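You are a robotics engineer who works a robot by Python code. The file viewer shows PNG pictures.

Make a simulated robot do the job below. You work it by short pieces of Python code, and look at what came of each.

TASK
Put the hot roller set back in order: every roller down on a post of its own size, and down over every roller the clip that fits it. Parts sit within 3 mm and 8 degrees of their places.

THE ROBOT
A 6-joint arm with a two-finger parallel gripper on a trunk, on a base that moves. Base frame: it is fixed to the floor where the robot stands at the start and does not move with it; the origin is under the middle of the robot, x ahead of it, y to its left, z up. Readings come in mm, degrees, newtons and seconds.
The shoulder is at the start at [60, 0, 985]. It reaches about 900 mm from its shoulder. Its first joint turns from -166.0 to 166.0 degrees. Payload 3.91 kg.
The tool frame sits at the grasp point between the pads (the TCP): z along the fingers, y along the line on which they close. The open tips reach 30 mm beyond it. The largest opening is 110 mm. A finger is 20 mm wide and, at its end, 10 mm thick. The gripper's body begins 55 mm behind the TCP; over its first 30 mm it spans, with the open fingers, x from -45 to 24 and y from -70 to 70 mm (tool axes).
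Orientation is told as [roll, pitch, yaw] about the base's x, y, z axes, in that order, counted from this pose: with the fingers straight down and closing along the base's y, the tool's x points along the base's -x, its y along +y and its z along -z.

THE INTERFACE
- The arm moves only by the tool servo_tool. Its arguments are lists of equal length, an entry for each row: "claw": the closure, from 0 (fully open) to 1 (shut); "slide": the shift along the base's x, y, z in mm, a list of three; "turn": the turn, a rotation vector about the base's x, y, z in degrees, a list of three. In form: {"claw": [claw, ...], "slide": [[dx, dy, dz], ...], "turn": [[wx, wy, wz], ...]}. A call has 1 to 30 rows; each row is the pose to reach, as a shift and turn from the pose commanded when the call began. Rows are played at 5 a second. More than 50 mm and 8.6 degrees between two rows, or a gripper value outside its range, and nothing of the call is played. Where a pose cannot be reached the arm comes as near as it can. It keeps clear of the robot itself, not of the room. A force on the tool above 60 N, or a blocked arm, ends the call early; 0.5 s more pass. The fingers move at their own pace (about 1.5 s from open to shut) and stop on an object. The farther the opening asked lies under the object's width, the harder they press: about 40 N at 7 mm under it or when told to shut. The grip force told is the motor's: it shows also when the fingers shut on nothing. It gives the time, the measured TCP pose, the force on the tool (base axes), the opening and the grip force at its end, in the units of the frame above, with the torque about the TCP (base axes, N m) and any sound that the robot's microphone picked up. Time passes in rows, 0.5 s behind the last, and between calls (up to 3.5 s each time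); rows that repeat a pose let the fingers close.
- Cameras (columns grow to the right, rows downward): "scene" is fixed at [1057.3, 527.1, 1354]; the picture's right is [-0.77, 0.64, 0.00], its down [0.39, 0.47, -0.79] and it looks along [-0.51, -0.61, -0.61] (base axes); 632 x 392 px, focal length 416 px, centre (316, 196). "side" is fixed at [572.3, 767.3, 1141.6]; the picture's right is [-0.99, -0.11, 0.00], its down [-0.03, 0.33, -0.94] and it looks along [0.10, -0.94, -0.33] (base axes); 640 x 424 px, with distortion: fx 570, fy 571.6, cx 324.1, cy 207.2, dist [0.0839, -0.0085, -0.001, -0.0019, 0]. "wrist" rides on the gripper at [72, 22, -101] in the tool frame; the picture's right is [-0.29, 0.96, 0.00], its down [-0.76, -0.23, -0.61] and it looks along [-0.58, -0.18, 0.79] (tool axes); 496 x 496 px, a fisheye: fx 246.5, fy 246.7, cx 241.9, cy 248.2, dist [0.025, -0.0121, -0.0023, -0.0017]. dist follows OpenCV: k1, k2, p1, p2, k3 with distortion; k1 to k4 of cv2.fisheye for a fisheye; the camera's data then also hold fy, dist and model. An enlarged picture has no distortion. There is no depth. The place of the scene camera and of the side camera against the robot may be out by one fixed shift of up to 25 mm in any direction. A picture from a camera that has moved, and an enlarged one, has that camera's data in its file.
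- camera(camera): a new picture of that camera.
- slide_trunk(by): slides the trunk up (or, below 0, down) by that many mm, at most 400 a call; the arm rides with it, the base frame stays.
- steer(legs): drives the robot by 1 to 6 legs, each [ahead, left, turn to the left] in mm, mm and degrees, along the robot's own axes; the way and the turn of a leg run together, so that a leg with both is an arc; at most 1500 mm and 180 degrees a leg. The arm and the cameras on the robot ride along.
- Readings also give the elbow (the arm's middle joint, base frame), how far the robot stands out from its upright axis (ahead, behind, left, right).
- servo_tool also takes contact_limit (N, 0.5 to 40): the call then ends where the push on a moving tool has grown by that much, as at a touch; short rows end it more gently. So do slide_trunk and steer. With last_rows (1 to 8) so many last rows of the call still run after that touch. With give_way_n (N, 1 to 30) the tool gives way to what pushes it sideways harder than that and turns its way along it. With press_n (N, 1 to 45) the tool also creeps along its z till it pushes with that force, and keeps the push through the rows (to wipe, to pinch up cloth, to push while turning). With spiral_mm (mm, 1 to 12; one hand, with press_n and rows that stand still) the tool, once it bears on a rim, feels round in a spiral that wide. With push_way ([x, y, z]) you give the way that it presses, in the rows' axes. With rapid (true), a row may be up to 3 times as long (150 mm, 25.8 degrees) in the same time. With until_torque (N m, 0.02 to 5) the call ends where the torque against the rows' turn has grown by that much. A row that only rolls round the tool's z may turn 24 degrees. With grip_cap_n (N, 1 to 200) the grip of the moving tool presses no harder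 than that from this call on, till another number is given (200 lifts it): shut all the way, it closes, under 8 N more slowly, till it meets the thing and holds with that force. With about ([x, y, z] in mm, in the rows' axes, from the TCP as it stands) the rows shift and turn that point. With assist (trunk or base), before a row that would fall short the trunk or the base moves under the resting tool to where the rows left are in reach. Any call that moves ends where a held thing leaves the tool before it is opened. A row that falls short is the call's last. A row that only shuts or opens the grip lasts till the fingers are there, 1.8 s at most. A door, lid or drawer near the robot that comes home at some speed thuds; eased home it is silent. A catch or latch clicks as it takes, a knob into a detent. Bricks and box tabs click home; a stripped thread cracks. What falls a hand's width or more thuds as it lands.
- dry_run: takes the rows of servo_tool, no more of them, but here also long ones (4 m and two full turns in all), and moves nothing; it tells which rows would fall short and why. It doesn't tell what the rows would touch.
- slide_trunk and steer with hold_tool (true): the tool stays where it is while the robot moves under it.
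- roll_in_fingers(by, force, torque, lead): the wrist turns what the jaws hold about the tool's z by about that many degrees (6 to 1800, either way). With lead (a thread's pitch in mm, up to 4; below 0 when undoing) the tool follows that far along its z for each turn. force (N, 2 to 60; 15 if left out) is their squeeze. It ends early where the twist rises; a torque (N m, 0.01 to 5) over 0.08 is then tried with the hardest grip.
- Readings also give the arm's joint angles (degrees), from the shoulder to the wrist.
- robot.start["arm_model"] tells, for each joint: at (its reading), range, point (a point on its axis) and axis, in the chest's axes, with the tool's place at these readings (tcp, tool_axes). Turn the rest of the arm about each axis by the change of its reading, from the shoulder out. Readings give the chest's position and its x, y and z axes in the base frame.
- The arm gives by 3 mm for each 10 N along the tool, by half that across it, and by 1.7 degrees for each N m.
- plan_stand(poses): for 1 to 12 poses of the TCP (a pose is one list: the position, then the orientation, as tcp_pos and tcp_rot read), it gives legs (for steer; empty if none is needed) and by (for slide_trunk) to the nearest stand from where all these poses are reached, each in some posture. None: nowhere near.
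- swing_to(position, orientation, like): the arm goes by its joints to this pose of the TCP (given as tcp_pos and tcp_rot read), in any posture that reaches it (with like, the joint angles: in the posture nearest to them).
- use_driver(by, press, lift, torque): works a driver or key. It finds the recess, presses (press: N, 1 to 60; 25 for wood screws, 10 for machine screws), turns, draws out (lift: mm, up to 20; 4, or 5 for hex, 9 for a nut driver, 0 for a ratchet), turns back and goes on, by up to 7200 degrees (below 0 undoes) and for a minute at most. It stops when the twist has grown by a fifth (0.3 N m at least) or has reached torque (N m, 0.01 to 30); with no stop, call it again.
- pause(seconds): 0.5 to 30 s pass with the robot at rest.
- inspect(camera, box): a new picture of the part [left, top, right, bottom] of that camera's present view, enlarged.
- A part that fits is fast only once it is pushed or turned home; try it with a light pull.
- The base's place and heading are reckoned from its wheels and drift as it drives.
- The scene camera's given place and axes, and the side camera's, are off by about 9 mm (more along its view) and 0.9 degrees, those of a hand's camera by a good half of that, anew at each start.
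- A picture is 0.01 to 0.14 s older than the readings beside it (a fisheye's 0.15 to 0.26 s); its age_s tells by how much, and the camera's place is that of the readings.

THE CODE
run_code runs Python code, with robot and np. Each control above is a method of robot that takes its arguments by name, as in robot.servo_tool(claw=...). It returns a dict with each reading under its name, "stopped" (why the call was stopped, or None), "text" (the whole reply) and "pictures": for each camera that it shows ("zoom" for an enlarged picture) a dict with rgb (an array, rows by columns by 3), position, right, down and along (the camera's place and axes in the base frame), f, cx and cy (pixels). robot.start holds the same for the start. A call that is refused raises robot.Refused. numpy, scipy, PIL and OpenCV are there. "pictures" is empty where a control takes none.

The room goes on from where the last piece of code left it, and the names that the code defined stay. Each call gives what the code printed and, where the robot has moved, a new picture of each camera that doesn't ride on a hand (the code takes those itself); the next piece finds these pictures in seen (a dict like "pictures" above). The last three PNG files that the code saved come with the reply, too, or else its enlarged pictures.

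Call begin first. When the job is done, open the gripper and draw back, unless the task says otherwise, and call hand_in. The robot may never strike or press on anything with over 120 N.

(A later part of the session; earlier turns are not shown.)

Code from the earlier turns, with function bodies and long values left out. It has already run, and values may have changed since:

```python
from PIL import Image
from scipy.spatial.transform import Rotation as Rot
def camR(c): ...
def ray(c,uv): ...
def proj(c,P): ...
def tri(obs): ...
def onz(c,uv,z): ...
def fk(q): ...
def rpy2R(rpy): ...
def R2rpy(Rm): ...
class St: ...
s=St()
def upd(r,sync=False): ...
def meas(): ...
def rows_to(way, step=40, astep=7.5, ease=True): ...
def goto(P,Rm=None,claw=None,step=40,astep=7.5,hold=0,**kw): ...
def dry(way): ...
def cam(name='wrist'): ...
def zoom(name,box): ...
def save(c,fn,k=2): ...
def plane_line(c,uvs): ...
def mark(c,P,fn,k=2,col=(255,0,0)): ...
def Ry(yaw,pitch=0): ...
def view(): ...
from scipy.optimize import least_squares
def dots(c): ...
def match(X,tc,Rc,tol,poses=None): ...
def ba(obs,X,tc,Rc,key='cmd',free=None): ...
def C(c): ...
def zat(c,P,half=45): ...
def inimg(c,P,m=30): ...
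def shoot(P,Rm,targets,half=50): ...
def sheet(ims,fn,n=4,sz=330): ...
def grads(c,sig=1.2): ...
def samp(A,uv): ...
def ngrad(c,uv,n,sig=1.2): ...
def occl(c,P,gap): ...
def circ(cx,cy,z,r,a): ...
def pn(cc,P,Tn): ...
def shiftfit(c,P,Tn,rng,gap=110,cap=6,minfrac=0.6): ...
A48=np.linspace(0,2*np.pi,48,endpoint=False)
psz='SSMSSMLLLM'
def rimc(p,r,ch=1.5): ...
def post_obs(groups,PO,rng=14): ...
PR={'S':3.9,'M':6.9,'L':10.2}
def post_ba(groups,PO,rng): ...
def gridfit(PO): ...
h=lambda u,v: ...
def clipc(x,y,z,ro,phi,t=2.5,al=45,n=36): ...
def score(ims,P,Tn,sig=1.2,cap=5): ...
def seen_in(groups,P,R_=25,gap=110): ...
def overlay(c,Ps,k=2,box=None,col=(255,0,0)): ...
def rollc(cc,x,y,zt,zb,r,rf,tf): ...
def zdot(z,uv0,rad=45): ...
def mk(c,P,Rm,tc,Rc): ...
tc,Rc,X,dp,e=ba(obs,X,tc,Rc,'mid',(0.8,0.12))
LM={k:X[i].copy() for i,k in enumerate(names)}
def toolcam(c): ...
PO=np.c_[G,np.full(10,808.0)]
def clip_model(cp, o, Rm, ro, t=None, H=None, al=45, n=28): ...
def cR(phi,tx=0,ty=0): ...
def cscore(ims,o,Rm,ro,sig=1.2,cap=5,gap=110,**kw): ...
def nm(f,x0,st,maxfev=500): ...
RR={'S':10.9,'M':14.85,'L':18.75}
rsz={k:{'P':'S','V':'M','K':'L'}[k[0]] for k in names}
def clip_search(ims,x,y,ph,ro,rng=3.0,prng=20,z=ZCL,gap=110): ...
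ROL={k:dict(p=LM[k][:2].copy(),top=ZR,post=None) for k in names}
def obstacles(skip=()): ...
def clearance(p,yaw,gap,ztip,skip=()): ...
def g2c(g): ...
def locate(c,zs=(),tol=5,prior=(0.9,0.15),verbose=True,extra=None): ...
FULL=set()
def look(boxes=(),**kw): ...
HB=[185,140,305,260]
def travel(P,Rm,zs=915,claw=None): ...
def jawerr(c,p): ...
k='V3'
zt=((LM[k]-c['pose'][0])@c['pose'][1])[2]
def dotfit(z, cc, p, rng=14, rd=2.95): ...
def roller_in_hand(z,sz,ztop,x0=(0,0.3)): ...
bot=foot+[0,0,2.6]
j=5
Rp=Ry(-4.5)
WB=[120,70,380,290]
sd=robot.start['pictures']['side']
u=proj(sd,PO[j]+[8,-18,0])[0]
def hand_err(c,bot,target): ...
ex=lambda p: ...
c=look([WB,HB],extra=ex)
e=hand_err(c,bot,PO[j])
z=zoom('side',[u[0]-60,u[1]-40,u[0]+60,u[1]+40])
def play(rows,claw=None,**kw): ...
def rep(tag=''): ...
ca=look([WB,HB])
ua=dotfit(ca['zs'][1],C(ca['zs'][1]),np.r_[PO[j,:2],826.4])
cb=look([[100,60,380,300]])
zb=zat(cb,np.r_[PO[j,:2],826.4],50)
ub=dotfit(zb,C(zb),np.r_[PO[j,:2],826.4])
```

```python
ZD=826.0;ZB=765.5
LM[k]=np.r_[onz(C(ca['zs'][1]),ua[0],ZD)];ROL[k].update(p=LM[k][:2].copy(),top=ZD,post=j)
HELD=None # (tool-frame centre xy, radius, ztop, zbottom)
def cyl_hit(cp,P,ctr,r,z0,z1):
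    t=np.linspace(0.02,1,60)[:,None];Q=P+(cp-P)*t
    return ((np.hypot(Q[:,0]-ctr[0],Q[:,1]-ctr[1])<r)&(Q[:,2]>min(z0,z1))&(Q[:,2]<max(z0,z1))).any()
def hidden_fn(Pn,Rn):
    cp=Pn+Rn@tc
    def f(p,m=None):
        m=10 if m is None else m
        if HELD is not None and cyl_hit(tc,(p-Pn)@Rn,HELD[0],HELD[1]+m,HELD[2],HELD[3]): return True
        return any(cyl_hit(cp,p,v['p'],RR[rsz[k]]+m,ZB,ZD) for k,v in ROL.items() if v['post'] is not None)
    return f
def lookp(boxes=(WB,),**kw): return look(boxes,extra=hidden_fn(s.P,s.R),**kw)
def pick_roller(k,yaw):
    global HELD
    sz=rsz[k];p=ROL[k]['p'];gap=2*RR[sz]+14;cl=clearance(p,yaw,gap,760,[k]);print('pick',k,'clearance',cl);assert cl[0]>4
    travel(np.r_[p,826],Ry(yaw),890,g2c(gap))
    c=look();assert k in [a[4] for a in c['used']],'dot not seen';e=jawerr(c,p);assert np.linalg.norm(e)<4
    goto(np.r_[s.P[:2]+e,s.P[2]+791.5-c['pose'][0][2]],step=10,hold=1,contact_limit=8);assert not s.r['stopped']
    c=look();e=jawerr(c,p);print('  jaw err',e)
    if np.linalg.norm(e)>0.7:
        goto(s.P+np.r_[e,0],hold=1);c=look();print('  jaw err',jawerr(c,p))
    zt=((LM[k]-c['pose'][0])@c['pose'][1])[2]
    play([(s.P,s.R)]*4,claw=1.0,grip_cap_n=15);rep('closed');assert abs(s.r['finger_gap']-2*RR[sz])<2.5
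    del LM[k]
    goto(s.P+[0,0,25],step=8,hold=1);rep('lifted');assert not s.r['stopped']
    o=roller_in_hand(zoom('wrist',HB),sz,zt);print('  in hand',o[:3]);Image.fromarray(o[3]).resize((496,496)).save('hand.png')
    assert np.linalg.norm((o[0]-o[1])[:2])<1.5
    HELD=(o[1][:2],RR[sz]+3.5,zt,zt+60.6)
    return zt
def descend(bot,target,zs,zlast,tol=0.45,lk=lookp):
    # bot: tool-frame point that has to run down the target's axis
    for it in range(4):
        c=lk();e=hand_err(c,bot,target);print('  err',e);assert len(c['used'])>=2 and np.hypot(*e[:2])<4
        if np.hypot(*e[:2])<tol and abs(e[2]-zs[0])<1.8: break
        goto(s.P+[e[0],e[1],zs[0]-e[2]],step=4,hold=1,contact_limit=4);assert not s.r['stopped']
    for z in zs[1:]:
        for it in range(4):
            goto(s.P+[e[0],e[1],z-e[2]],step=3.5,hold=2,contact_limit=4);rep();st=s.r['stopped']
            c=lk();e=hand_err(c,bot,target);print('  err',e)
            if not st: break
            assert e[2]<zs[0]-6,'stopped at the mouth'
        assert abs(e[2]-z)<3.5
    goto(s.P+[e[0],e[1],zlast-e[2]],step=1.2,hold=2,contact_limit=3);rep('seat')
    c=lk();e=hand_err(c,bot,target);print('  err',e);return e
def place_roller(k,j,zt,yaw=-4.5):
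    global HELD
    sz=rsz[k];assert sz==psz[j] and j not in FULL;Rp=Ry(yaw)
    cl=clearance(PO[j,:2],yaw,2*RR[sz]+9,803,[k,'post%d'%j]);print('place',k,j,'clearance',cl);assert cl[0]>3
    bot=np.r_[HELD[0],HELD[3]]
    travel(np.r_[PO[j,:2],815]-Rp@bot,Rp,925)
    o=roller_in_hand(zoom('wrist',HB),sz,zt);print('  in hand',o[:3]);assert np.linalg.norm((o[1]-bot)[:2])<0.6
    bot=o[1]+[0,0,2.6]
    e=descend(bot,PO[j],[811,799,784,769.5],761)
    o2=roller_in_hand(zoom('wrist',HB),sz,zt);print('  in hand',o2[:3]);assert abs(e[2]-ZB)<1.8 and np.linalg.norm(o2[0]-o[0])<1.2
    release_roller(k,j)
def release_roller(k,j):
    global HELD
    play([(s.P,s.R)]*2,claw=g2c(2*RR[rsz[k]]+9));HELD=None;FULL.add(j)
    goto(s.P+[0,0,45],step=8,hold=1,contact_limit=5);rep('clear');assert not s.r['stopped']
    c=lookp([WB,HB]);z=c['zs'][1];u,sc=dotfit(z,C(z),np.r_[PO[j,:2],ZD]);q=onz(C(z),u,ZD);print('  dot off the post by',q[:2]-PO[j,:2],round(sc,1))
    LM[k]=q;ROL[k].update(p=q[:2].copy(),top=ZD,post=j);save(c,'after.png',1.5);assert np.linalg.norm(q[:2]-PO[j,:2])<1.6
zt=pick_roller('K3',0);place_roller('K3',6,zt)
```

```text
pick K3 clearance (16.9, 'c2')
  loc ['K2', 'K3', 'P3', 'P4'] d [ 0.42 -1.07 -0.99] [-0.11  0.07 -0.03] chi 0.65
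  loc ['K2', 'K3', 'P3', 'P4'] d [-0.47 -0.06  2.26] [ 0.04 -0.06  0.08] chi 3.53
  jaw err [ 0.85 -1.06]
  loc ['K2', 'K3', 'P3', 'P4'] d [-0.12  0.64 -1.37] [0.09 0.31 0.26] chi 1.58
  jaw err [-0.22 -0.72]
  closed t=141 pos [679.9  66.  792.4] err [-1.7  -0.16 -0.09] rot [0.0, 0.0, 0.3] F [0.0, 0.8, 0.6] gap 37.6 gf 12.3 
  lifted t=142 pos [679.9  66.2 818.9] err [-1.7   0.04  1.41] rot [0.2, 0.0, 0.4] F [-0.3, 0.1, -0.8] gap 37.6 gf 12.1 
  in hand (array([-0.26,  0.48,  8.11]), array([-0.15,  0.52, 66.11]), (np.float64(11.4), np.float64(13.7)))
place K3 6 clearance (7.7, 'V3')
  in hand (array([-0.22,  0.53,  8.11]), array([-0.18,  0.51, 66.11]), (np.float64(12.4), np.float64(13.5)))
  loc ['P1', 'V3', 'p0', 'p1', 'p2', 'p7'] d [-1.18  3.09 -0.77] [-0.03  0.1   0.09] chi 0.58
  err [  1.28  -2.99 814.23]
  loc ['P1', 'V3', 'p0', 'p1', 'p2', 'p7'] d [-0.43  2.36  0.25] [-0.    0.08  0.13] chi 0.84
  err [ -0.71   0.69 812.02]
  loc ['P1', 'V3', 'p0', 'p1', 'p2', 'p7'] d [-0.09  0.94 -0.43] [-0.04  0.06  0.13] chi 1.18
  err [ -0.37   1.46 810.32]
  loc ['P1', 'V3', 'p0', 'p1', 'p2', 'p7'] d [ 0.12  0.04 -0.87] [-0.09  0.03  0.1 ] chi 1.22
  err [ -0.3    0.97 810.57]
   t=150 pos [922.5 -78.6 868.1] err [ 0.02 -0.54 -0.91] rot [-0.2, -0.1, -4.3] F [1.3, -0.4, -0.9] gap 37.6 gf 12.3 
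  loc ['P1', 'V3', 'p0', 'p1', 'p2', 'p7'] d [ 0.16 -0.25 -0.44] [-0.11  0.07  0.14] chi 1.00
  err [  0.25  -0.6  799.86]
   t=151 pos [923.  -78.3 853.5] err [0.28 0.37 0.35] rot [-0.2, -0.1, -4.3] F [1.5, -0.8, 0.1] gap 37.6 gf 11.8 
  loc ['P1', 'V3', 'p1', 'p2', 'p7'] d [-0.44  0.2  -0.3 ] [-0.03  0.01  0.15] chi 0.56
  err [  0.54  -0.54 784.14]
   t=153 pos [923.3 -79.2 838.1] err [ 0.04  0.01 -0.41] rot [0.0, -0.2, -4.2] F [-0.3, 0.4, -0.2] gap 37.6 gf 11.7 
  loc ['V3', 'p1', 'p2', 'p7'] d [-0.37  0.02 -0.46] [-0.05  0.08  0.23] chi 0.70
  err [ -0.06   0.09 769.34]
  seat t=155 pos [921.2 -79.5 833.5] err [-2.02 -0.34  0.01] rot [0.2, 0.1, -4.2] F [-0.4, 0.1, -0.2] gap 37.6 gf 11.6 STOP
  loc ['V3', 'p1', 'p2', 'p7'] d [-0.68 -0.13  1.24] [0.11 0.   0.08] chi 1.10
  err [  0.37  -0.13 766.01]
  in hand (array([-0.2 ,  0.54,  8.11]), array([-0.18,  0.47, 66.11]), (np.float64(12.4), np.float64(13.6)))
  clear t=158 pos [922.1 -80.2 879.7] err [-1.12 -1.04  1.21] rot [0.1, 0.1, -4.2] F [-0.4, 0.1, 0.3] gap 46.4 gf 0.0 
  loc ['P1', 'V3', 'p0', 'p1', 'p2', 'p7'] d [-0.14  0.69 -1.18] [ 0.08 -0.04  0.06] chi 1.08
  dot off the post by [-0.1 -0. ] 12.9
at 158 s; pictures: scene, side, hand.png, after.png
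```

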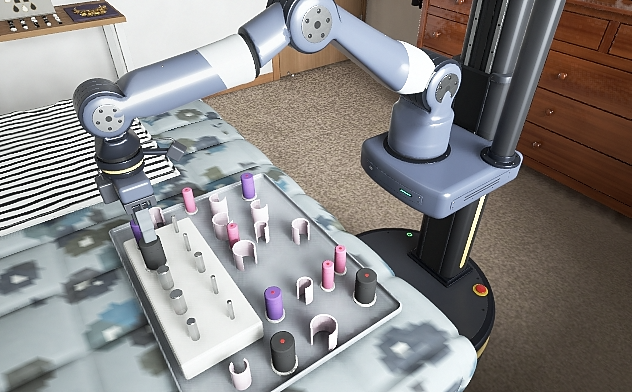

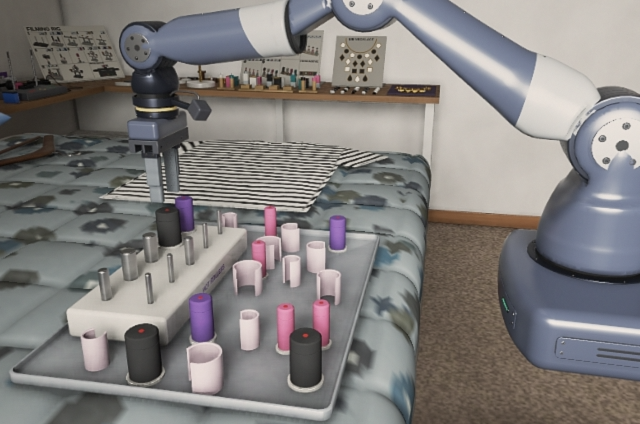

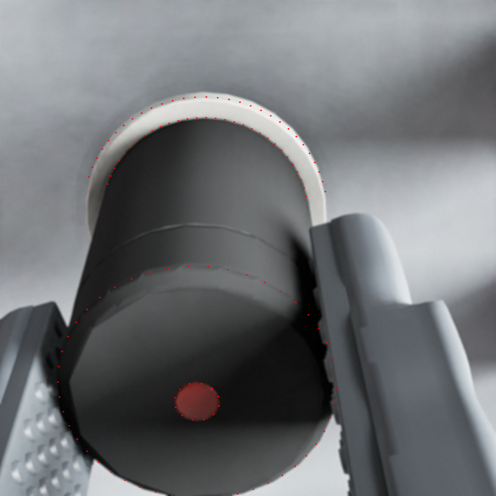

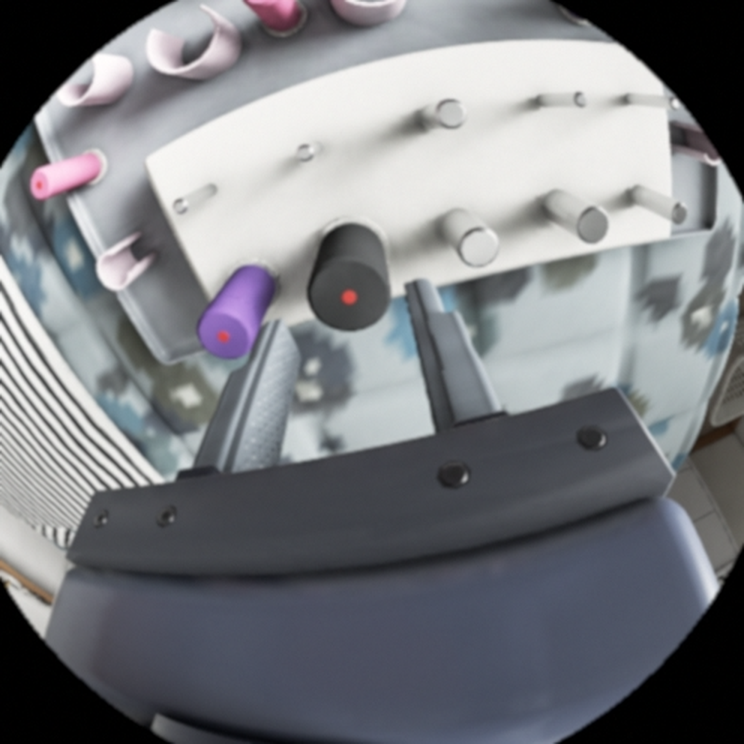

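```python
def locate(c,zs=(),tol=5,prior=(1.1,0.15),verbose=True,extra=None):
    P0=0.5*(c['cmd'][0]+c['tcp'][0]);Ra=Rot.from_matrix([c['cmd'][1],c['tcp'][1]]).mean().as_matrix()
    c['pose']=(P0,Ra);gap=s.r['finger_gap'];cp=C(c)['position']
    D=dots(c);D=D[D[:,2]>24];ks=list(LM);XX=np.array([LM[k] for k in ks]).reshape(-1,3);m=[]
    def heldhit(p): return HELD is not None and cyl_hit(tc,(p-c['pose'][0])@c['pose'][1],HELD[0],HELD[1]+4,HELD[2],HELD[3])
    if len(ks) and len(D):
        uv=proj(C(c),XX);oc=occl(c,XX,gap)
        for j in range(len(XX)):
            e=np.linalg.norm(D[:,:2]-uv[j],axis=1);k=e.argmin();dist=np.linalg.norm(XX[j]-cp)
            if e[k]<tol*max(1,170/dist) and np.hypot(D[k,0]-242,D[k,1]-248)<272 and not oc[j] and 6<D[k,0]<489 and D[k,1]>6 and not heldhit(XX[j]): m.append((c,XX[j],D[k,:2],0.15 if dist>190 else 0.35,ks[j]))
    def pose(x): return P0+x[:3],Rot.from_rotvec(np.radians(x[3:])).as_matrix()@Ra
    def solve(m):
        f=lambda x: np.concatenate([(proj(mk(z,*pose(x),tc,Rc),p)[0]-u)/sg for z,p,u,sg,_ in m]+[x[:3]/prior[0],x[3:]/prior[1]])
        r=least_squares(f,np.zeros(6),loss='soft_l1',f_scale=2.);c['pose']=pose(r.x)
        for z in zs: z['pose']=c['pose']
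        return r
    r=solve(m);m2=[];m1=m
    for rng in ((3.0 if len(m)<2 else 2.0,1.0) if zs else ()):
        m2=[];got=set()
        for z in sorted(zs,key=lambda z:-z['f']):
            cc=C(z)
            for k in ks:
                p=LM[k];u=proj(cc,p)[0];ppm=z['f']/np.linalg.norm(p-cp)
                if k in got or u.min()<4.5*ppm or u.max()>496-4.5*ppm or ppm<1.8 or occl(z,circ(*p,2.0,A48[::8])[0],gap).any() or heldhit(p): continue
                u,sc=dotfit(z,cc,p,max(3,round(rng*ppm)))
                if sc>7: m2.append((z,p,u,max(0.4,0.09*ppm),k));got.add(k)
            for i in range(10):
                if i in FULL or i in got or (extra is not None and extra(PO[i])): continue
                ppm=z['f']/np.linalg.norm(PO[i]-cp)
                o=shiftfit(z,*rimc(PO[i],PR[psz[i]]),max(3,round(rng*ppm)),gap=gap,minfrac=0.95)
                if o is not None and o[1]>4.0: m2.append((z,PO[i],proj(cc,PO[i])[0]+o[0],0.55,'p%d'%i));got.add(i)
        m1=[a for a in m if a[4] not in got];r=solve(m1+m2)
    c['used']=m1+m2;c['res']=r.fun[:-6];c['chi']=np.sqrt((r.fun[:-6]**2).mean()) if len(m1+m2) else 0
    if verbose: print('  loc',','.join([a[4] for a in m1]+[a[4]+'*' for a in m2]),'d',c['pose'][0]-c['cmd'][0],r.x[3:],'chi %.2f'%c['chi'],end='')
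    return c
def pick_roller(k,yaw):
    global HELD
    sz=rsz[k];p=ROL[k]['p'];gap=2*RR[sz]+14;cl=clearance(p,yaw,gap,760,[k]);print('pick',k,'clearance',cl);assert cl[0]>4
    travel(np.r_[p,826],Ry(yaw),890,g2c(gap))
    c=look([HB]);assert k in [a[4] for a in c['used']],'dot not seen';e=jawerr(c,p);print('  jaw err',e);assert np.linalg.norm(e)<5
    goto(np.r_[s.P[:2]+e,s.P[2]+791.5-c['pose'][0][2]],step=10,hold=1,contact_limit=8);assert not s.r['stopped']
    for it in range(4):
        c=look([HB]);e=jawerr(c,p);print('  jaw err',e);el=np.r_[e,0]@s.R
        if (abs(el[0])<1.2 and abs(el[1])<0.6) or it==3: break
        goto(s.P+np.r_[e,0],hold=1)
    zt=((LM[k]-c['pose'][0])@c['pose'][1])[2]
    play([(s.P,s.R)]*4,claw=1.0,grip_cap_n=15);rep('closed');assert abs(s.r['finger_gap']-2*RR[sz])<2.5
    del LM[k]
    goto(s.P+[0,0,25],step=8,hold=1);rep('lifted');assert not s.r['stopped']
    o=roller_in_hand(zoom('wrist',HB),sz,zt);print('  in hand',o[:3]);Image.fromarray(o[3]).resize((496,496)).save('hand.png')
    HELD=(o[1][:2],RR[sz]+3.5,zt,zt+60.6)
    assert np.linalg.norm((o[0]-o[1])[:2])<1.5
    return zt
def descend(bot,target,zs,zlast,tol=0.5,lk=lookp):
    for it in range(9):
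        c=lk();e=hand_err(c,bot,target);print('  err',e);assert len(c['used'])>=2 and np.hypot(*e[:2])<5 and c['chi']<3
        if np.hypot(*e[:2])<tol+0.04*it and abs(e[2]-zs[0])<1.8: break
        assert it<8,'no convergence'
        dz=zs[0]-e[2];goto(s.P+[e[0],e[1],dz if abs(dz)>1.5 else 0],step=4,hold=1,contact_limit=4);assert not s.r['stopped']
    for z in zs[1:]:
        for it in range(4):
            goto(s.P+[e[0],e[1],z-e[2]],step=3.5,hold=2,contact_limit=4);st=s.r['stopped']
            c=lk();e=hand_err(c,bot,target);print('  err',e,'F',s.r['force'],'STOP' if st else '');assert np.hypot(*e[:2])<2.5
            if not st: break
            assert e[2]<zs[0]-6,'stopped at the mouth'
        assert abs(e[2]-z)<3.5
    goto(s.P+[e[0],e[1],zlast-e[2]],step=1.2,hold=2,contact_limit=3);rep('seat')
    c=lk();e=hand_err(c,bot,target);print('  err',e);return e
zt=pick_roller('K2',-30);place_roller('K2',7,zt)
```

```text
pick K2 clearance (24.8, 'P4')
  loc P3,K2* d [ 0.64 -0.11  0.72] [ 0.03  0.02 -0.04] chi 0.20  jaw err [-1.07 -0.02]
  loc K2* d [ 0.72 -0.43  0.96] [-0. -0. -0.] chi 0.06  jaw err [-0.09  0.33]
  closed t=166 pos [648.8 205.5 791.6] err [0.03 0.42 0.82] rot [-0.2, 0.0, -29.8] F [1.3, -0.2, -0.7] gap 37.5 gf 12.0 
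  lifted t=167 pos [648.  204.8 817.8] err [-0.77 -0.28  2.02] rot [-0.2, 0.0, -29.8] F [0.2, 0.1, -1.0] gap 37.5 gf 12.0 
  in hand (array([-1.99,  0.33,  8.64]), array([-1.7 ,  0.58, 66.64]), (np.float64(13.6), np.float64(13.5)))
place K2 7 clearance (3.6, 'K3')
  in hand (array([-1.97,  0.32,  8.64]), array([-1.57,  0.49, 66.64]), (np.float64(12.1), np.float64(13.5)))
  loc P2,V3,K3*,p1*,p2*,p3*,p8* d [ 1.37 -1.45  0.57] [-0.14  0.22  0.01] chi 1.12  err [ -0.96   1.76 815.57]
  loc P2,V3,K3*,p1*,p2*,p3*,p8* d [ 1.13 -1.23  2.32] [-0.06  0.08  0.01] chi 0.77  err [  0.07  -0.31 812.75]
  loc P2,V3,K3*,p1*,p2*,p3*,p8* d [ 0.45 -0.57 -0.68] [-0.13 -0.06 -0.03] chi 0.67  err [  0.52  -0.58 806.48] F [-1.0, -2.0, 1.2] STOP
Traceback (most recent call last):
  File "code36", line 70, in <module>
    zt=pick_roller('K2',-30);place_roller('K2',7,zt)
                             ~~~~~~~~~~~~^^^^^^^^^^^
  File "code35", line 56, in place_roller
    e=descend(bot,PO[j],[811,799,784,769.5],761)
  File "code36", line 66, in descend
    assert e[2]<zs[0]-6,'stopped at the mouth'
           ^^^^^^^^^^^^
AssertionError: stopped at the mouth
at 174 s; pictures: scene, side, hand.png
```

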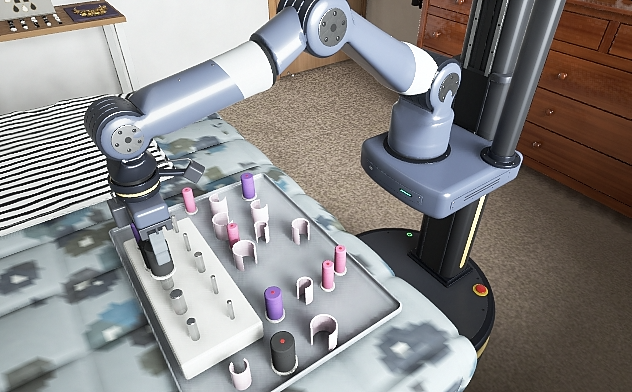

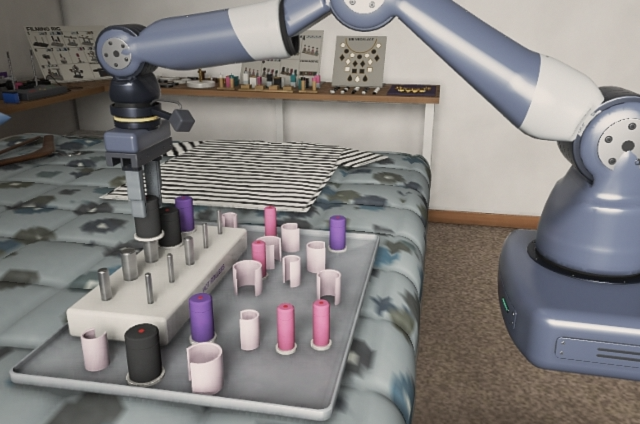

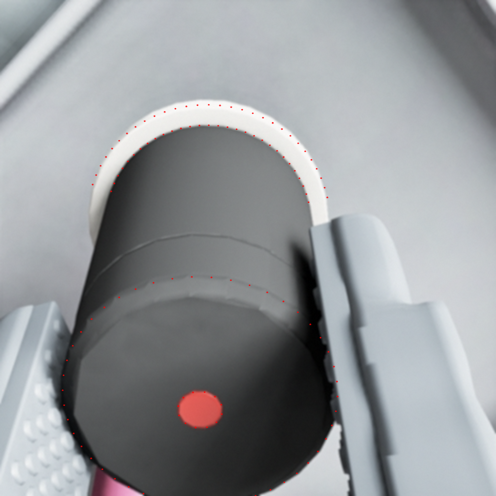

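```python
k='K2';j=7
r=robot.pause(seconds=1.0);s.r=r;rep();print(r['torque'])
o=roller_in_hand(zoom('wrist',HB),'L',zt);print(o[:3]);bot=o[1]+[0,0,2.6]
c=lookp();e=hand_err(c,bot,PO[j]);print(e)
u=proj(sd,PO[j]+[8,-18,0])[0];z=zoom('side',[u[0]-60,u[1]-50,u[0]+60,u[1]+30]);save(z,'b.png',1.5)
```

```text
t=175 pos [925.2 -13.5 876.4] err [-0.26  0.08 -0.  ] rot [-0.5, -0.1, -4.5] F [-0.1, -1.6, 1.5] gap 37.5 gf 11.5 
[-0.13, 0.01, 0.02]
(array([-1.97,  0.32,  8.64]), array([-1.65,  0.46, 66.64]), (np.float64(12.1), np.float64(13.5)))
  loc P2,V3,K3*,p1*,p2*,p3*,p8* d [ 0.76 -0.08 -0.18] [-0.17  0.03 -0.02] chi 0.75[  0.24  -0.97 806.98]
at 175 s; pictures: scene, side, b.png
```

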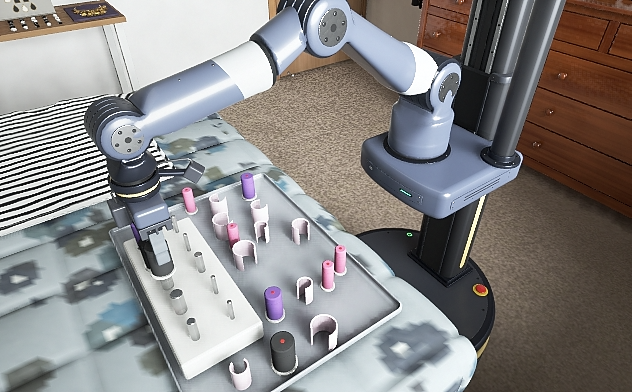

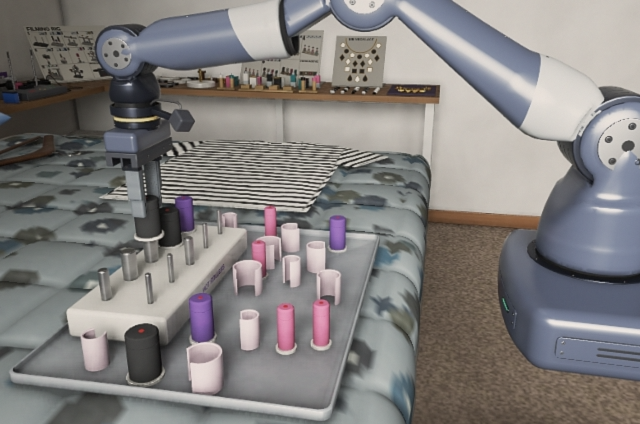

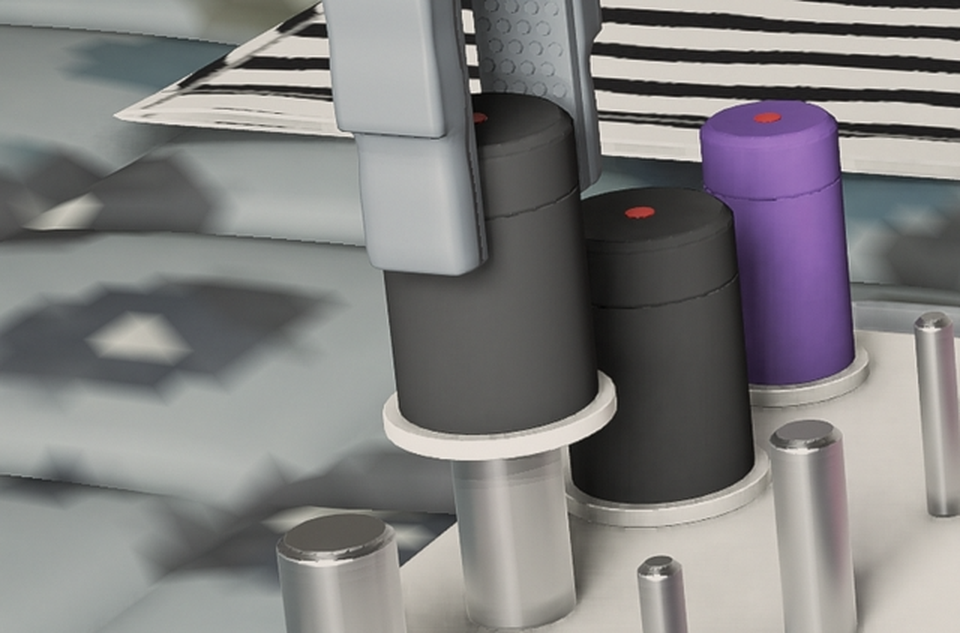

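```python
def slide_down(bot,target,zs,zlast,lk=lookp,e=None):
    if e is None: c=lk();e=hand_err(c,bot,target);print('  err',e)
    for z in zs:
        for it in range(5):
            goto(s.P+[e[0],e[1],z-e[2]],step=3.0,hold=2,contact_limit=4);st=s.r['stopped']
            c=lk();e=hand_err(c,bot,target);print('  err',e,'F',s.r['force'],'STOP' if st else '');assert np.hypot(*e[:2])<2.5
            if not st: break
            assert it<4,'blocked'
            goto(s.P+[e[0],e[1],0.3],hold=1);c=lk();e=hand_err(c,bot,target);print('  nudged',e,'F',s.r['force'])
        assert abs(e[2]-z)<3.5
    for it in range(3):
        goto(s.P+[e[0],e[1],zlast-e[2]],step=1.2,hold=2,contact_limit=3);rep('seat')
        c=lk();e=hand_err(c,bot,target);print('  err',e)
        if e[2]<zlast+5.8: break
    return e
def descend(bot,target,zs,zlast,tol=0.45,lk=lookp):
    for it in range(9):
        c=lk();e=hand_err(c,bot,target);print('  err',e);assert len(c['used'])>=2 and np.hypot(*e[:2])<5 and c['chi']<3
        if np.hypot(*e[:2])<tol+0.04*it and abs(e[2]-zs[0])<1.8: break
        assert it<8,'no convergence'
        dz=zs[0]-e[2];goto(s.P+[e[0],e[1],dz if abs(dz)>1.5 else 0],step=4,hold=1,contact_limit=4);assert not s.r['stopped']
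    return slide_down(bot,target,zs[1:],zlast,lk,e)
goto(s.P+[0.2,-1.0,0.2],hold=1);rep()
e=slide_down(bot,PO[j],[799,784,769.5],761)
o2=roller_in_hand(zoom('wrist',HB),'L',zt);print('  in hand',o2[:3]);assert abs(e[2]-ZB)<1.8 and np.linalg.norm(o2[0]-o[0])<1.2
release_roller(k,j)
```

```text
t=175 pos [924.9 -13.6 876.6] err [-0.76  0.98 -0.  ] rot [-0.4, -0.1, -4.5] F [-0.3, -0.7, -0.5] gap 37.5 gf 11.7 
  loc P2,V3,K3*,p1*,p2*,p3*,p8* d [ 0.22  0.95 -0.32] [-0.18 -0.01 -0.01] chi 0.74  err [  0.53  -1.06 807.04]
  loc P2,V3,K3*,p1*,p2*,p3*,p8* d [-0.25  0.57 -0.89] [-0.05  0.05  0.  ] chi 0.51  err [  0.36   0.18 798.43] F [1.4, 0.1, 0.6] 
  loc P2,V3,K3*,p2*,p3*,p8* d [0.29 0.7  0.48] [-0.06  0.16  0.03] chi 0.36  err [ -0.23  -0.13 785.37] F [-0.4, -0.1, -0.8] 
  loc V3,K3*,p2*,p3*,p8* d [ 0.08  0.09 -0.74] [ 0.22 -0.    0.05] chi 0.63  err [  0.01   0.14 768.28] F [1.1, 0.3, 1.0] 
  seat t=182 pos [925.4 -15.2 834.1] err [-0.92  0.31  0.  ] rot [-0.1, -0.1, -4.5] F [0.7, 1.5, 0.3] gap 37.5 gf 11.8 STOP
  loc V3,K3*,p2*,p3*,p8* d [-0.03  0.12  0.43] [ 0.13 -0.01  0.05] chi 0.81  err [  0.1    0.14 765.29]
  in hand (array([-1.95,  0.32,  8.64]), array([-1.66,  0.46, 66.64]), (np.float64(12.4), np.float64(13.6)))
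  clear t=184 pos [926.7 -15.2 881. ] err [0.38 0.31 1.9 ] rot [-0.1, 0.0, -4.5] F [-1.0, -0.5, -0.2] gap 46.7 gf 0.0 
  loc P2,V3,K3*,p1*,p2*,p3*,p8* d [ 0.01  1.01 -1.42] [0.01 0.12 0.01] chi 0.81  dot off the post by [ 0.03 -0.24] 13.3
at 185 s; pictures: scene, side, after.png
```

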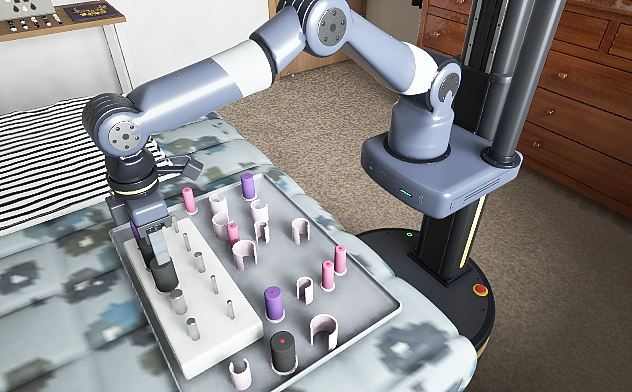

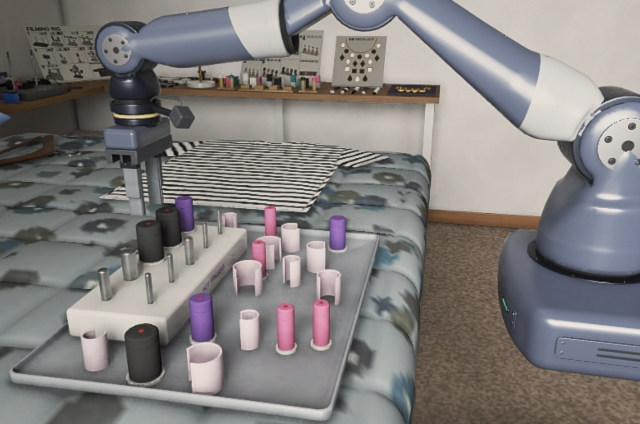

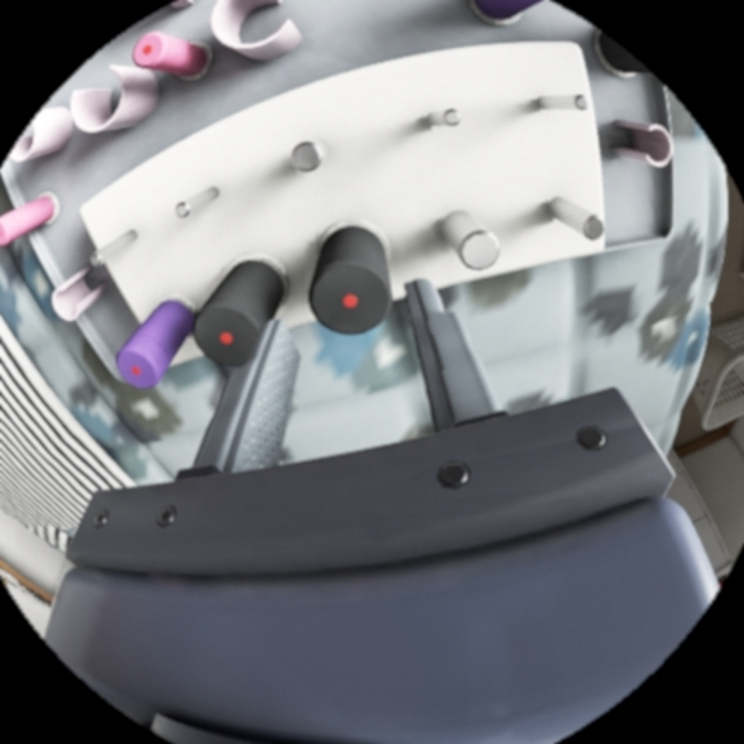

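```python
zt=pick_roller('K1',-10);place_roller('K1',8,zt)
zt=pick_roller('V1',-10);place_roller('V1',9,zt)
```

```text
pick K1 clearance (35.6, 'V1')
  loc K1* d [ 2.88 -0.1   0.51] [-0.01 -0.02  0.  ] chi 0.10  jaw err [-3.23 -0.12]
  loc V1,K1* d [0.71 0.93 0.99] [-0.02  0.01 -0.02] chi 0.15  jaw err [ 2.16 -1.03]
  loc V1,K1* d [ 0.13  0.83 -0.38] [ 0.01 -0.    0.01] chi 0.06  jaw err [0.58 0.08]
  closed t=192 pos [842.6 216.1 791.7] err [1.02 0.71 0.71] rot [0.1, 0.0, -9.7] F [-0.1, -0.5, 0.5] gap 37.5 gf 12.4 
  lifted t=194 pos [841.5 217.8 816.6] err [-0.08  2.41  0.61] rot [0.2, 0.0, -9.7] F [0.2, 0.0, -0.2] gap 37.5 gf 11.7 
  in hand (array([-0.01,  0.46,  7.34]), array([ 0.17,  0.53, 65.34]), (np.float64(13.2), np.float64(13.5)))
place K1 8 clearance (3.8, 'K2')
  in hand (array([-0.01,  0.48,  7.34]), array([ 0.18,  0.51, 65.34]), (np.float64(11.8), np.float64(13.6)))
  loc P2,V3,K3,K2*,p2*,p3*,p4*,p9* d [-0.83 -0.34  4.68] [-0.02  0.05 -0.18] chi 1.16  err [  0.72   0.4  819.67]
  loc P2,V3,K3,K2*,p2*,p3*,p4*,p9* d [-0.61  1.25  1.39] [-0.03  0.02 -0.19] chi 1.21  err [ -0.24  -1.51 807.72]
  loc P2,V3,K3,K2*,p2*,p3*,p4*,p9* d [-0.35  1.36 -1.33] [-0.05 -0.01 -0.18] chi 1.16  err [ -0.3   -0.15 808.27]
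  loc P2,V3,K3,K2*,p2*,p3*,p4*,p9* d [-0.67  1.08  0.84] [ 0.01  0.01 -0.18] chi 1.10  err [  0.34   0.21 813.18]
  loc P2,V3,K3,K2*,p2*,p3*,p4*,p9* d [-0.21  0.65  1.31] [-0.09 -0.   -0.18] chi 1.06  err [ -0.48   0.54 811.47]
  loc P2,V3,K3,K2*,p2*,p3*,p4*,p9* d [-0.05 -0.01  0.68] [-0.06  0.   -0.22] chi 1.16  err [ -0.15   0.63 810.83]
  loc P2,V3,K3,K2*,p3*,p4*,p9* d [-0.75  0.61  0.47] [ 0.03 -0.05 -0.1 ] chi 0.89  err [  0.6   -0.6  798.79] F [0.8, -1.0, 0.7] 
  loc V3,K3,K2*,p3*,p4*,p9* d [-0.56  0.25 -0.11] [ 0.08  0.   -0.12] chi 0.57  err [ -0.09   0.19 783.42] F [-1.3, 1.9, -1.0] 
  loc V3,K3,K2*,p3*,p4*,p9* d [-0.08  0.62  0.86] [ 0.03 -0.05 -0.05] chi 0.55  err [ -0.46  -0.15 770.47] F [-2.1, -0.8, -0.6] 
  seat t=207 pos [934.3  49.3 834.8] err [ 0.7   1.17 -0.05] rot [-0.1, -0.3, -4.7] F [0.4, 0.3, 0.3] gap 37.5 gf 11.5 STOP
  loc V3,K3,K2*,p3*,p4*,p9* d [-0.13  0.53 -1.4 ] [ 0.08 -0.05 -0.01] chi 0.58  err [ -0.35  -0.18 765.51]
  in hand (array([-0.04,  0.48,  7.34]), array([ 0.37,  0.46, 65.34]), (np.float64(12.9), np.float64(13.6)))
  clear t=210 pos [934.7  49.6 879.3] err [ 1.1   1.47 -0.55] rot [-0.2, -0.3, -4.7] F [-0.3, 0.0, -0.6] gap 46.7 gf 0.0 
  loc P2,V3,K3,K2*,p2*,p3*,p4*,p9* d [ 0.08  1.26 -3.41] [ 0.02  0.01 -0.04] chi 1.11  dot off the post by [0.41 0.02] 14.4
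pick V1 clearance (42.2, 'c7')
  loc P2,P3,V1* d [ 1.17 -0.45 -3.28] [ 0.06 -0.01  0.09] chi 0.17  jaw err [-1.51  0.22]
  loc P2,P3,V1* d [0.7  0.29 0.38] [0.05 0.12 0.09] chi 1.58  jaw err [ 0.52 -0.73]
  loc P2,P3,V1* d [-0.44  0.54 -1.88] [0.03 0.1  0.12] chi 1.50  jaw err [ 1.13 -0.26]
  closed t=217 pos [799.9 129.6 792.9] err [ 0.45 -0.41 -1.88] rot [0.1, 0.0, -10.0] F [0.8, 0.1, 0.8] gap 29.5 gf 12.3 
  lifted t=219 pos [799.7 130.4 818.4] err [ 0.25  0.39 -1.38] rot [0.1, 0.1, -10.0] F [0.3, -0.7, -0.9] gap 29.5 gf 11.9 
  in hand (array([-0.42,  0.43,  9.73]), array([-0.16,  0.4 , 67.73]), (np.float64(15.7), np.float64(10.2)))
place V1 9 clearance (7.4, 'K1')
  in hand (array([-0.43,  0.4 ,  9.73]), array([-0.09,  0.36, 67.73]), (np.float64(15.6), np.float64(10.6)))
  loc P2,V3,K3,K2,K1*,p3*,p4* d [ 1.88 -0.19 -2.69] [-0.    0.23 -0.12] chi 0.72  err [ -1.52   0.29 812.31]
  loc P2,V3,K3,K2,K1*,p3*,p4* d [ 1.99 -0.2  -2.21] [-0.01  0.1  -0.1 ] chi 1.21  err [ -0.28   0.01 812.79]
  loc V3,K3,K2,K1*,p3*,p4* d [ 0.58  0.19 -1.84] [-0.01 -0.04 -0.11] chi 0.57  err [  1.24  -0.39 799.37] F [-0.4, -0.3, 0.2] 
  loc V3,K3,K2,K1*,p4* d [ 0.07  0.16 -2.15] [ 0.   -0.04 -0.13] chi 0.52  err [  0.58   0.02 783.69] F [-0.9, 0.0, 0.2] 
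  loc K3,K2,K1*,p4* d [-0.75  0.96 -0.73] [-0.    0.06  0.11] chi 0.69  err [  0.94  -0.8  770.92] F [-1.6, -1.0, -0.4] 
  seat t=229 pos [938.4 113.9 836.4] err [-0.23  1.92 -0.18] rot [-0.1, 0.1, -4.2] F [-0.5, 0.1, 1.1] gap 29.5 gf 12.2 STOP
  loc K3,K2,K1*,p4* d [-0.42  0.86 -0.87] [0.02 0.   0.  ] chi 0.12  err [  0.02  -0.29 765.38]
  in hand (array([-0.34,  0.44,  9.73]), array([-0.52,  0.22, 67.73]), (np.float64(15.5), np.float64(11.7)))
  clear t=232 pos [939.  113.5 881.7] err [0.37 1.52 0.12] rot [-0.1, 0.1, -4.3] F [-0.4, -0.5, -0.1] gap 38.3 gf 0.0 
  loc V3,K3,K2,K1*,p3*,p4* d [ 0.59  0.08 -1.16] [-0.05 -0.05 -0.1 ] chi 0.54  dot off the post by [0.65 0.03] 16.9
at 232 s; pictures: scene, side, hand.png, after.png
```

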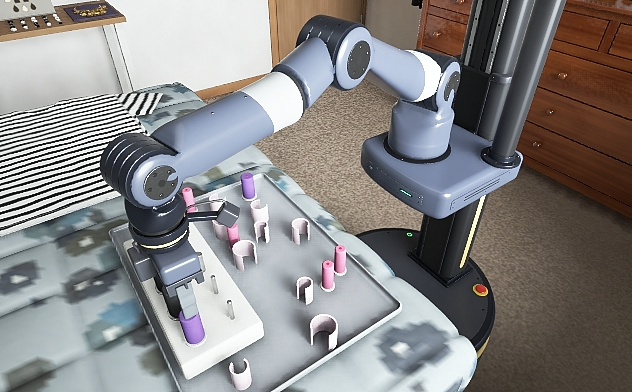

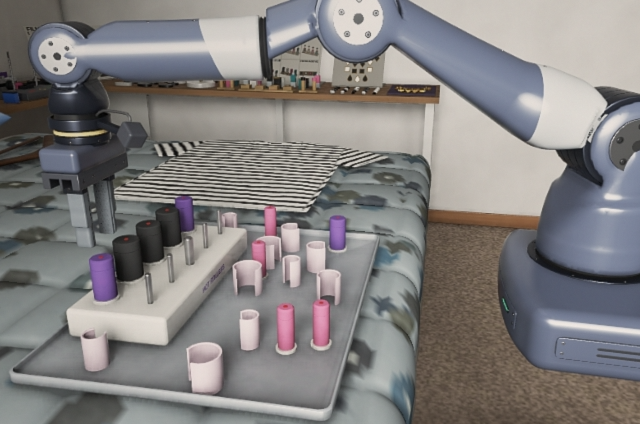

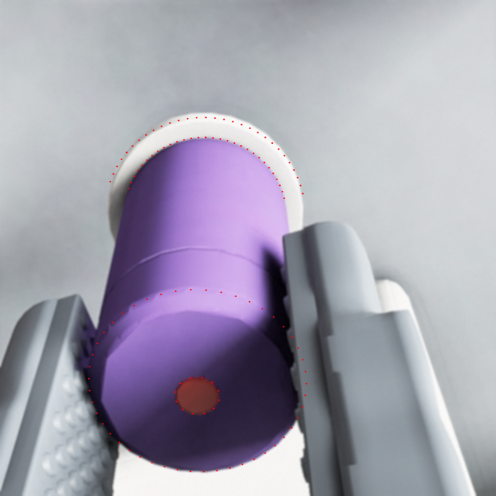

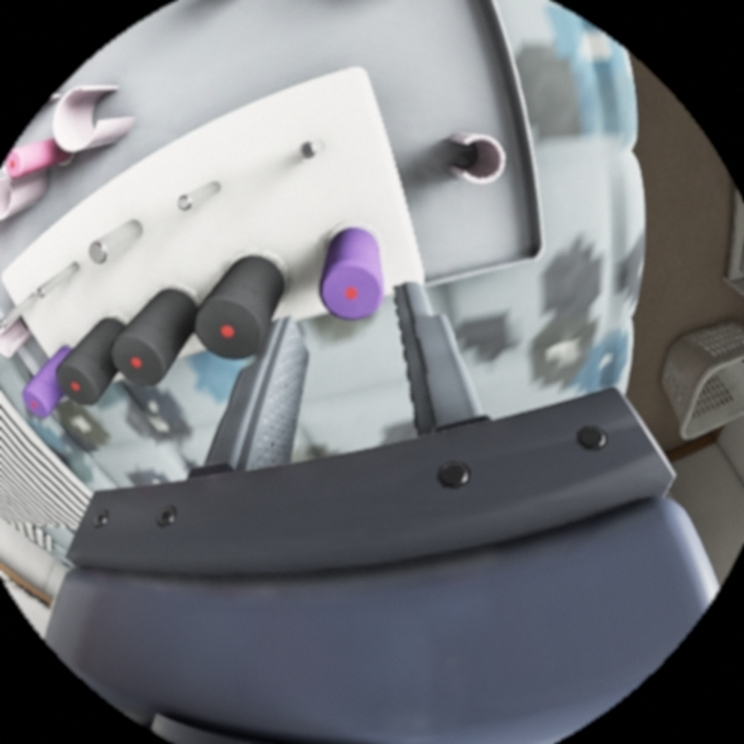

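```python
print(s.r['trunk travel left (down, up)'],s.r['joint angles'])
def travel(P,Rm,zs=915,claw=None):
    P=np.array(P,float);z=max(zs,P[2]);way=[]
    if s.P[2]<z-1: way.append((np.r_[s.P[:2],z],s.R,30))
    way.append((np.r_[P[:2],z],Rm,35))
    if P[2]<z-1: way.append((P,Rm,18))
    t=dry([w[:2] for w in way]);assert 'every row' in t,t
    rows=[];P0,Ra=s.P,s.R
    for w in way:
        rr=rows_to([w[:2]],w[2],7.5);rows+=rr+[rr[-1]]*2;s.P,s.R=rr[-1]
    s.P,s.R=P0,Ra
    r=play(rows+[rows[-1]],claw);assert not r['stopped'];return r
def place_roller(k,j,zt,yaw=-4.5):
    global HELD
    sz=rsz[k];assert sz==psz[j] and j not in FULL;Rp=Ry(yaw)
    cl=clearance(PO[j,:2],yaw,2*RR[sz]+9,803,[k,'post%d'%j]);print('place',k,j,'clearance',cl);assert cl[0]>3
    bot=np.r_[HELD[0],HELD[3]]
    travel(np.r_[PO[j,:2],815.5]-Rp@bot,Rp,925)
    o=roller_in_hand(zoom('wrist',HB),sz,zt);print('  in hand',o[:3]);assert np.linalg.norm((o[1]-bot)[:2])<0.6
    bot=o[1]+[0,0,2.6]
    e=descend(bot,PO[j],[812,799,784,769.5],761)
    o2=roller_in_hand(zoom('wrist',HB),sz,zt);print('  in hand',o2[:3]);assert abs(e[2]-ZB)<1.8 and np.linalg.norm(o2[0]-o[0])<1.2
    release_roller(k,j)
zt=pick_roller('P3',10);place_roller('P3',4,zt)
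zt=pick_roller('P4',0);place_roller('P4',3,zt)
```

```text
[-425.0, 165.0] [-13.8, 71.2, 0.0, 21.1, 0.0, 87.8, 13.7]
pick P3 clearance (24.8, 'c7')
  loc P2,P4,P3* d [0.33 2.03 0.06] [0.06 0.01 0.01] chi 0.17  jaw err [-0.58 -2.42]
  loc P4,P3* d [-0.9   0.88  1.35] [0.   0.01 0.07] chi 0.48  jaw err [1.24 1.17]
  loc P4,P3* d [-0.99 -0.16 -1.21] [ 0.01 -0.04 -0.16] chi 0.78  jaw err [0.06 1.04]
  loc P4,P3* d [-0.01 -0.02 -1.66] [ 0.01 -0.03 -0.12] chi 0.64  jaw err [-0.97 -0.14]
  closed t=242 pos [685.1 141.2 791.4] err [-0.92  0.46 -0.04] rot [-0.2, -0.3, 10.2] F [-0.1, 1.9, 2.3] gap 21.3 gf 12.2 
  lifted t=243 pos [685.9 141.7 816.4] err [-0.12  0.96 -0.04] rot [-0.2, 0.3, 10.1] F [0.0, 0.5, 0.3] gap 21.3 gf 12.5 
  in hand (array([1.33, 0.99, 6.81]), array([ 0.55,  0.54, 64.81]), (np.float64(7.5), np.float64(8.7)))
place P3 4 clearance (33.2, 'post3')
  in hand (array([1.31, 0.98, 6.81]), array([ 0.64,  0.3 , 64.81]), (np.float64(7.8), np.float64(8.8)))
  loc P2,V3,K3,K2,p3* d [-1.37  1.6   0.21] [-0.02  0.04  0.01] chi 0.49  err [  1.53  -1.29 815.71]
  loc P2,V3,K3,K2,p3* d [-1.8   1.24  0.51] [-0.02  0.05  0.01] chi 0.46  err [  0.44   0.37 812.3 ]
  loc P2,V3,K3,K2,p3* d [-1.8   0.7   0.04] [-0.03  0.02  0.03] chi 0.61  err [ -0.02   0.55 811.83]
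  loc P2,V3,K3,K2,p3* d [-0.75  0.68 -0.02] [0.01 0.01 0.05] chi 0.75  err [ -1.08  -0.02 811.77]
  loc P2,V3,K3,K2,p3* d [-1.03  0.6  -1.12] [-0.01  0.01  0.02] chi 0.45  err [  0.29   0.1  810.67]
  loc P2,V3,K3,K2,p3* d [-0.63  1.07 -0.06] [-0.03  0.03  0.03] chi 0.61  err [ -0.09  -0.38 809.15] F [-1.0, 0.7, -0.3] STOP
  loc P2,V3,K3,K2,p3* d [-0.49  1.38 -0.21] [-0.    0.05  0.02] chi 0.53  nudged [ -0.18  -0.34 809.3 ] F [0.0, 0.6, -0.7]
  loc P2,K3,K2,p3* d [-0.85  0.98  0.29] [-0.04  0.04  0.01] chi 0.58  err [  0.33   0.27 799.51] F [0.1, 1.6, -0.4] 
  loc P2,p3* d [-0.96  1.07  0.31] [-0.11  0.1   0.06] chi 0.49  err [  0.32   0.22 784.02] F [-0.8, 1.4, 0.3] 
  loc p3* d [-1.55  0.51 -0.1 ] [ 0.02  0.01 -0.02] chi 0.17  err [  0.41   0.29 769.08] F [-1.5, 1.0, -0.1] 
  seat t=258 pos [875.2 117.5 835.7] err [-1.2   0.72 -0.03] rot [-0.1, 0.2, -4.4] F [-0.9, 0.4, 1.2] gap 21.3 gf 11.8 STOP
  loc p3* d [-1.47  0.93 -0.89] [ 0.02  0.01 -0.02] chi 0.18  err [  0.35  -0.1  767.43]
  seat t=259 pos [875.  117.3 835.6] err [-1.4   0.52 -0.09] rot [0.0, 0.2, -4.4] F [-1.2, 0.1, 0.1] gap 21.3 gf 11.8 STOP
  loc p3* d [-1.7   0.66 -0.83] [ 0.02  0.01 -0.02] chi 0.18  err [  0.58   0.1  767.44]
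  seat t=260 pos [875.  117.2 835.6] err [-1.4   0.42 -0.09] rot [0.0, 0.2, -4.4] F [-1.2, 0.6, 0.1] gap 21.3 gf 12.3 STOP
  loc p3* d [-1.66  0.67 -0.86] [ 0.02  0.01 -0.02] chi 0.18  err [  0.53   0.1  767.41]
  in hand (array([1.18, 0.96, 6.81]), array([ 1.13,  0.45, 64.81]), (np.float64(7.2), np.float64(9.3)))
Traceback (most recent call last):
  File "code40", line 25, in <module>
    zt=pick_roller('P3',10);place_roller('P3',4,zt)
                            ~~~~~~~~~~~~^^^^^^^^^^^
  File "code40", line 23, in place_roller
    o2=roller_in_hand(zoom('wrist',HB),sz,zt);print('  in hand',o2[:3]);assert abs(e[2]-ZB)<1.8 and np.linalg.norm(o2[0]-o[0])<1.2
                                                                               ^^^^^^^^^^^^^^^^^^^^^^^^^^^^^^^^^^^^^^^^^^^^^^^^^^^
AssertionError
at 260 s; pictures: scene, side, hand.png
```

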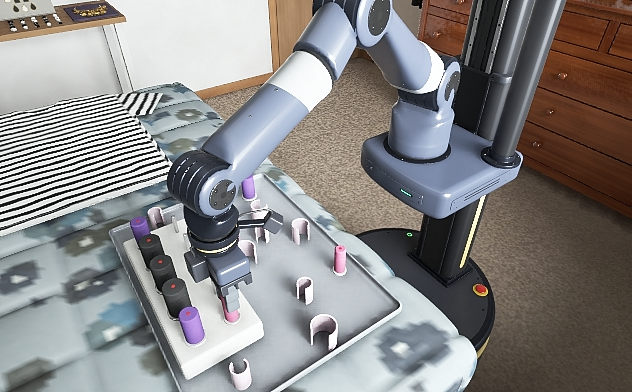

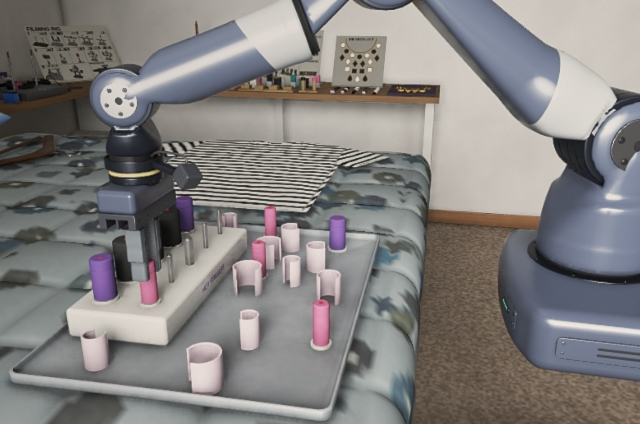

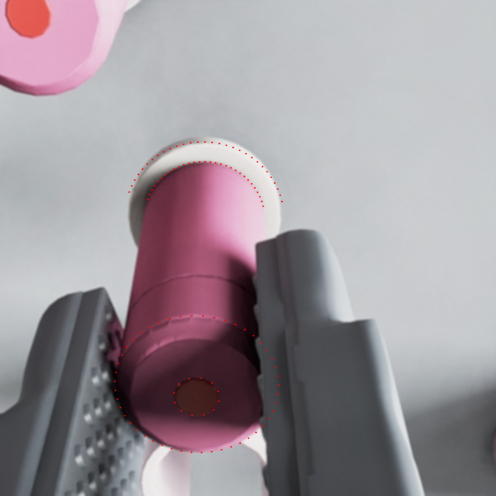

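```python
k='P3';j=4
z=zoom('side',[90,255,190,322]);save(z,'b.png',1.5)
z=zoom('scene',[190,280,270,330]);save(z,'a.png',1.5)
```

```text
at 260 s; pictures: b.png, a.png
```

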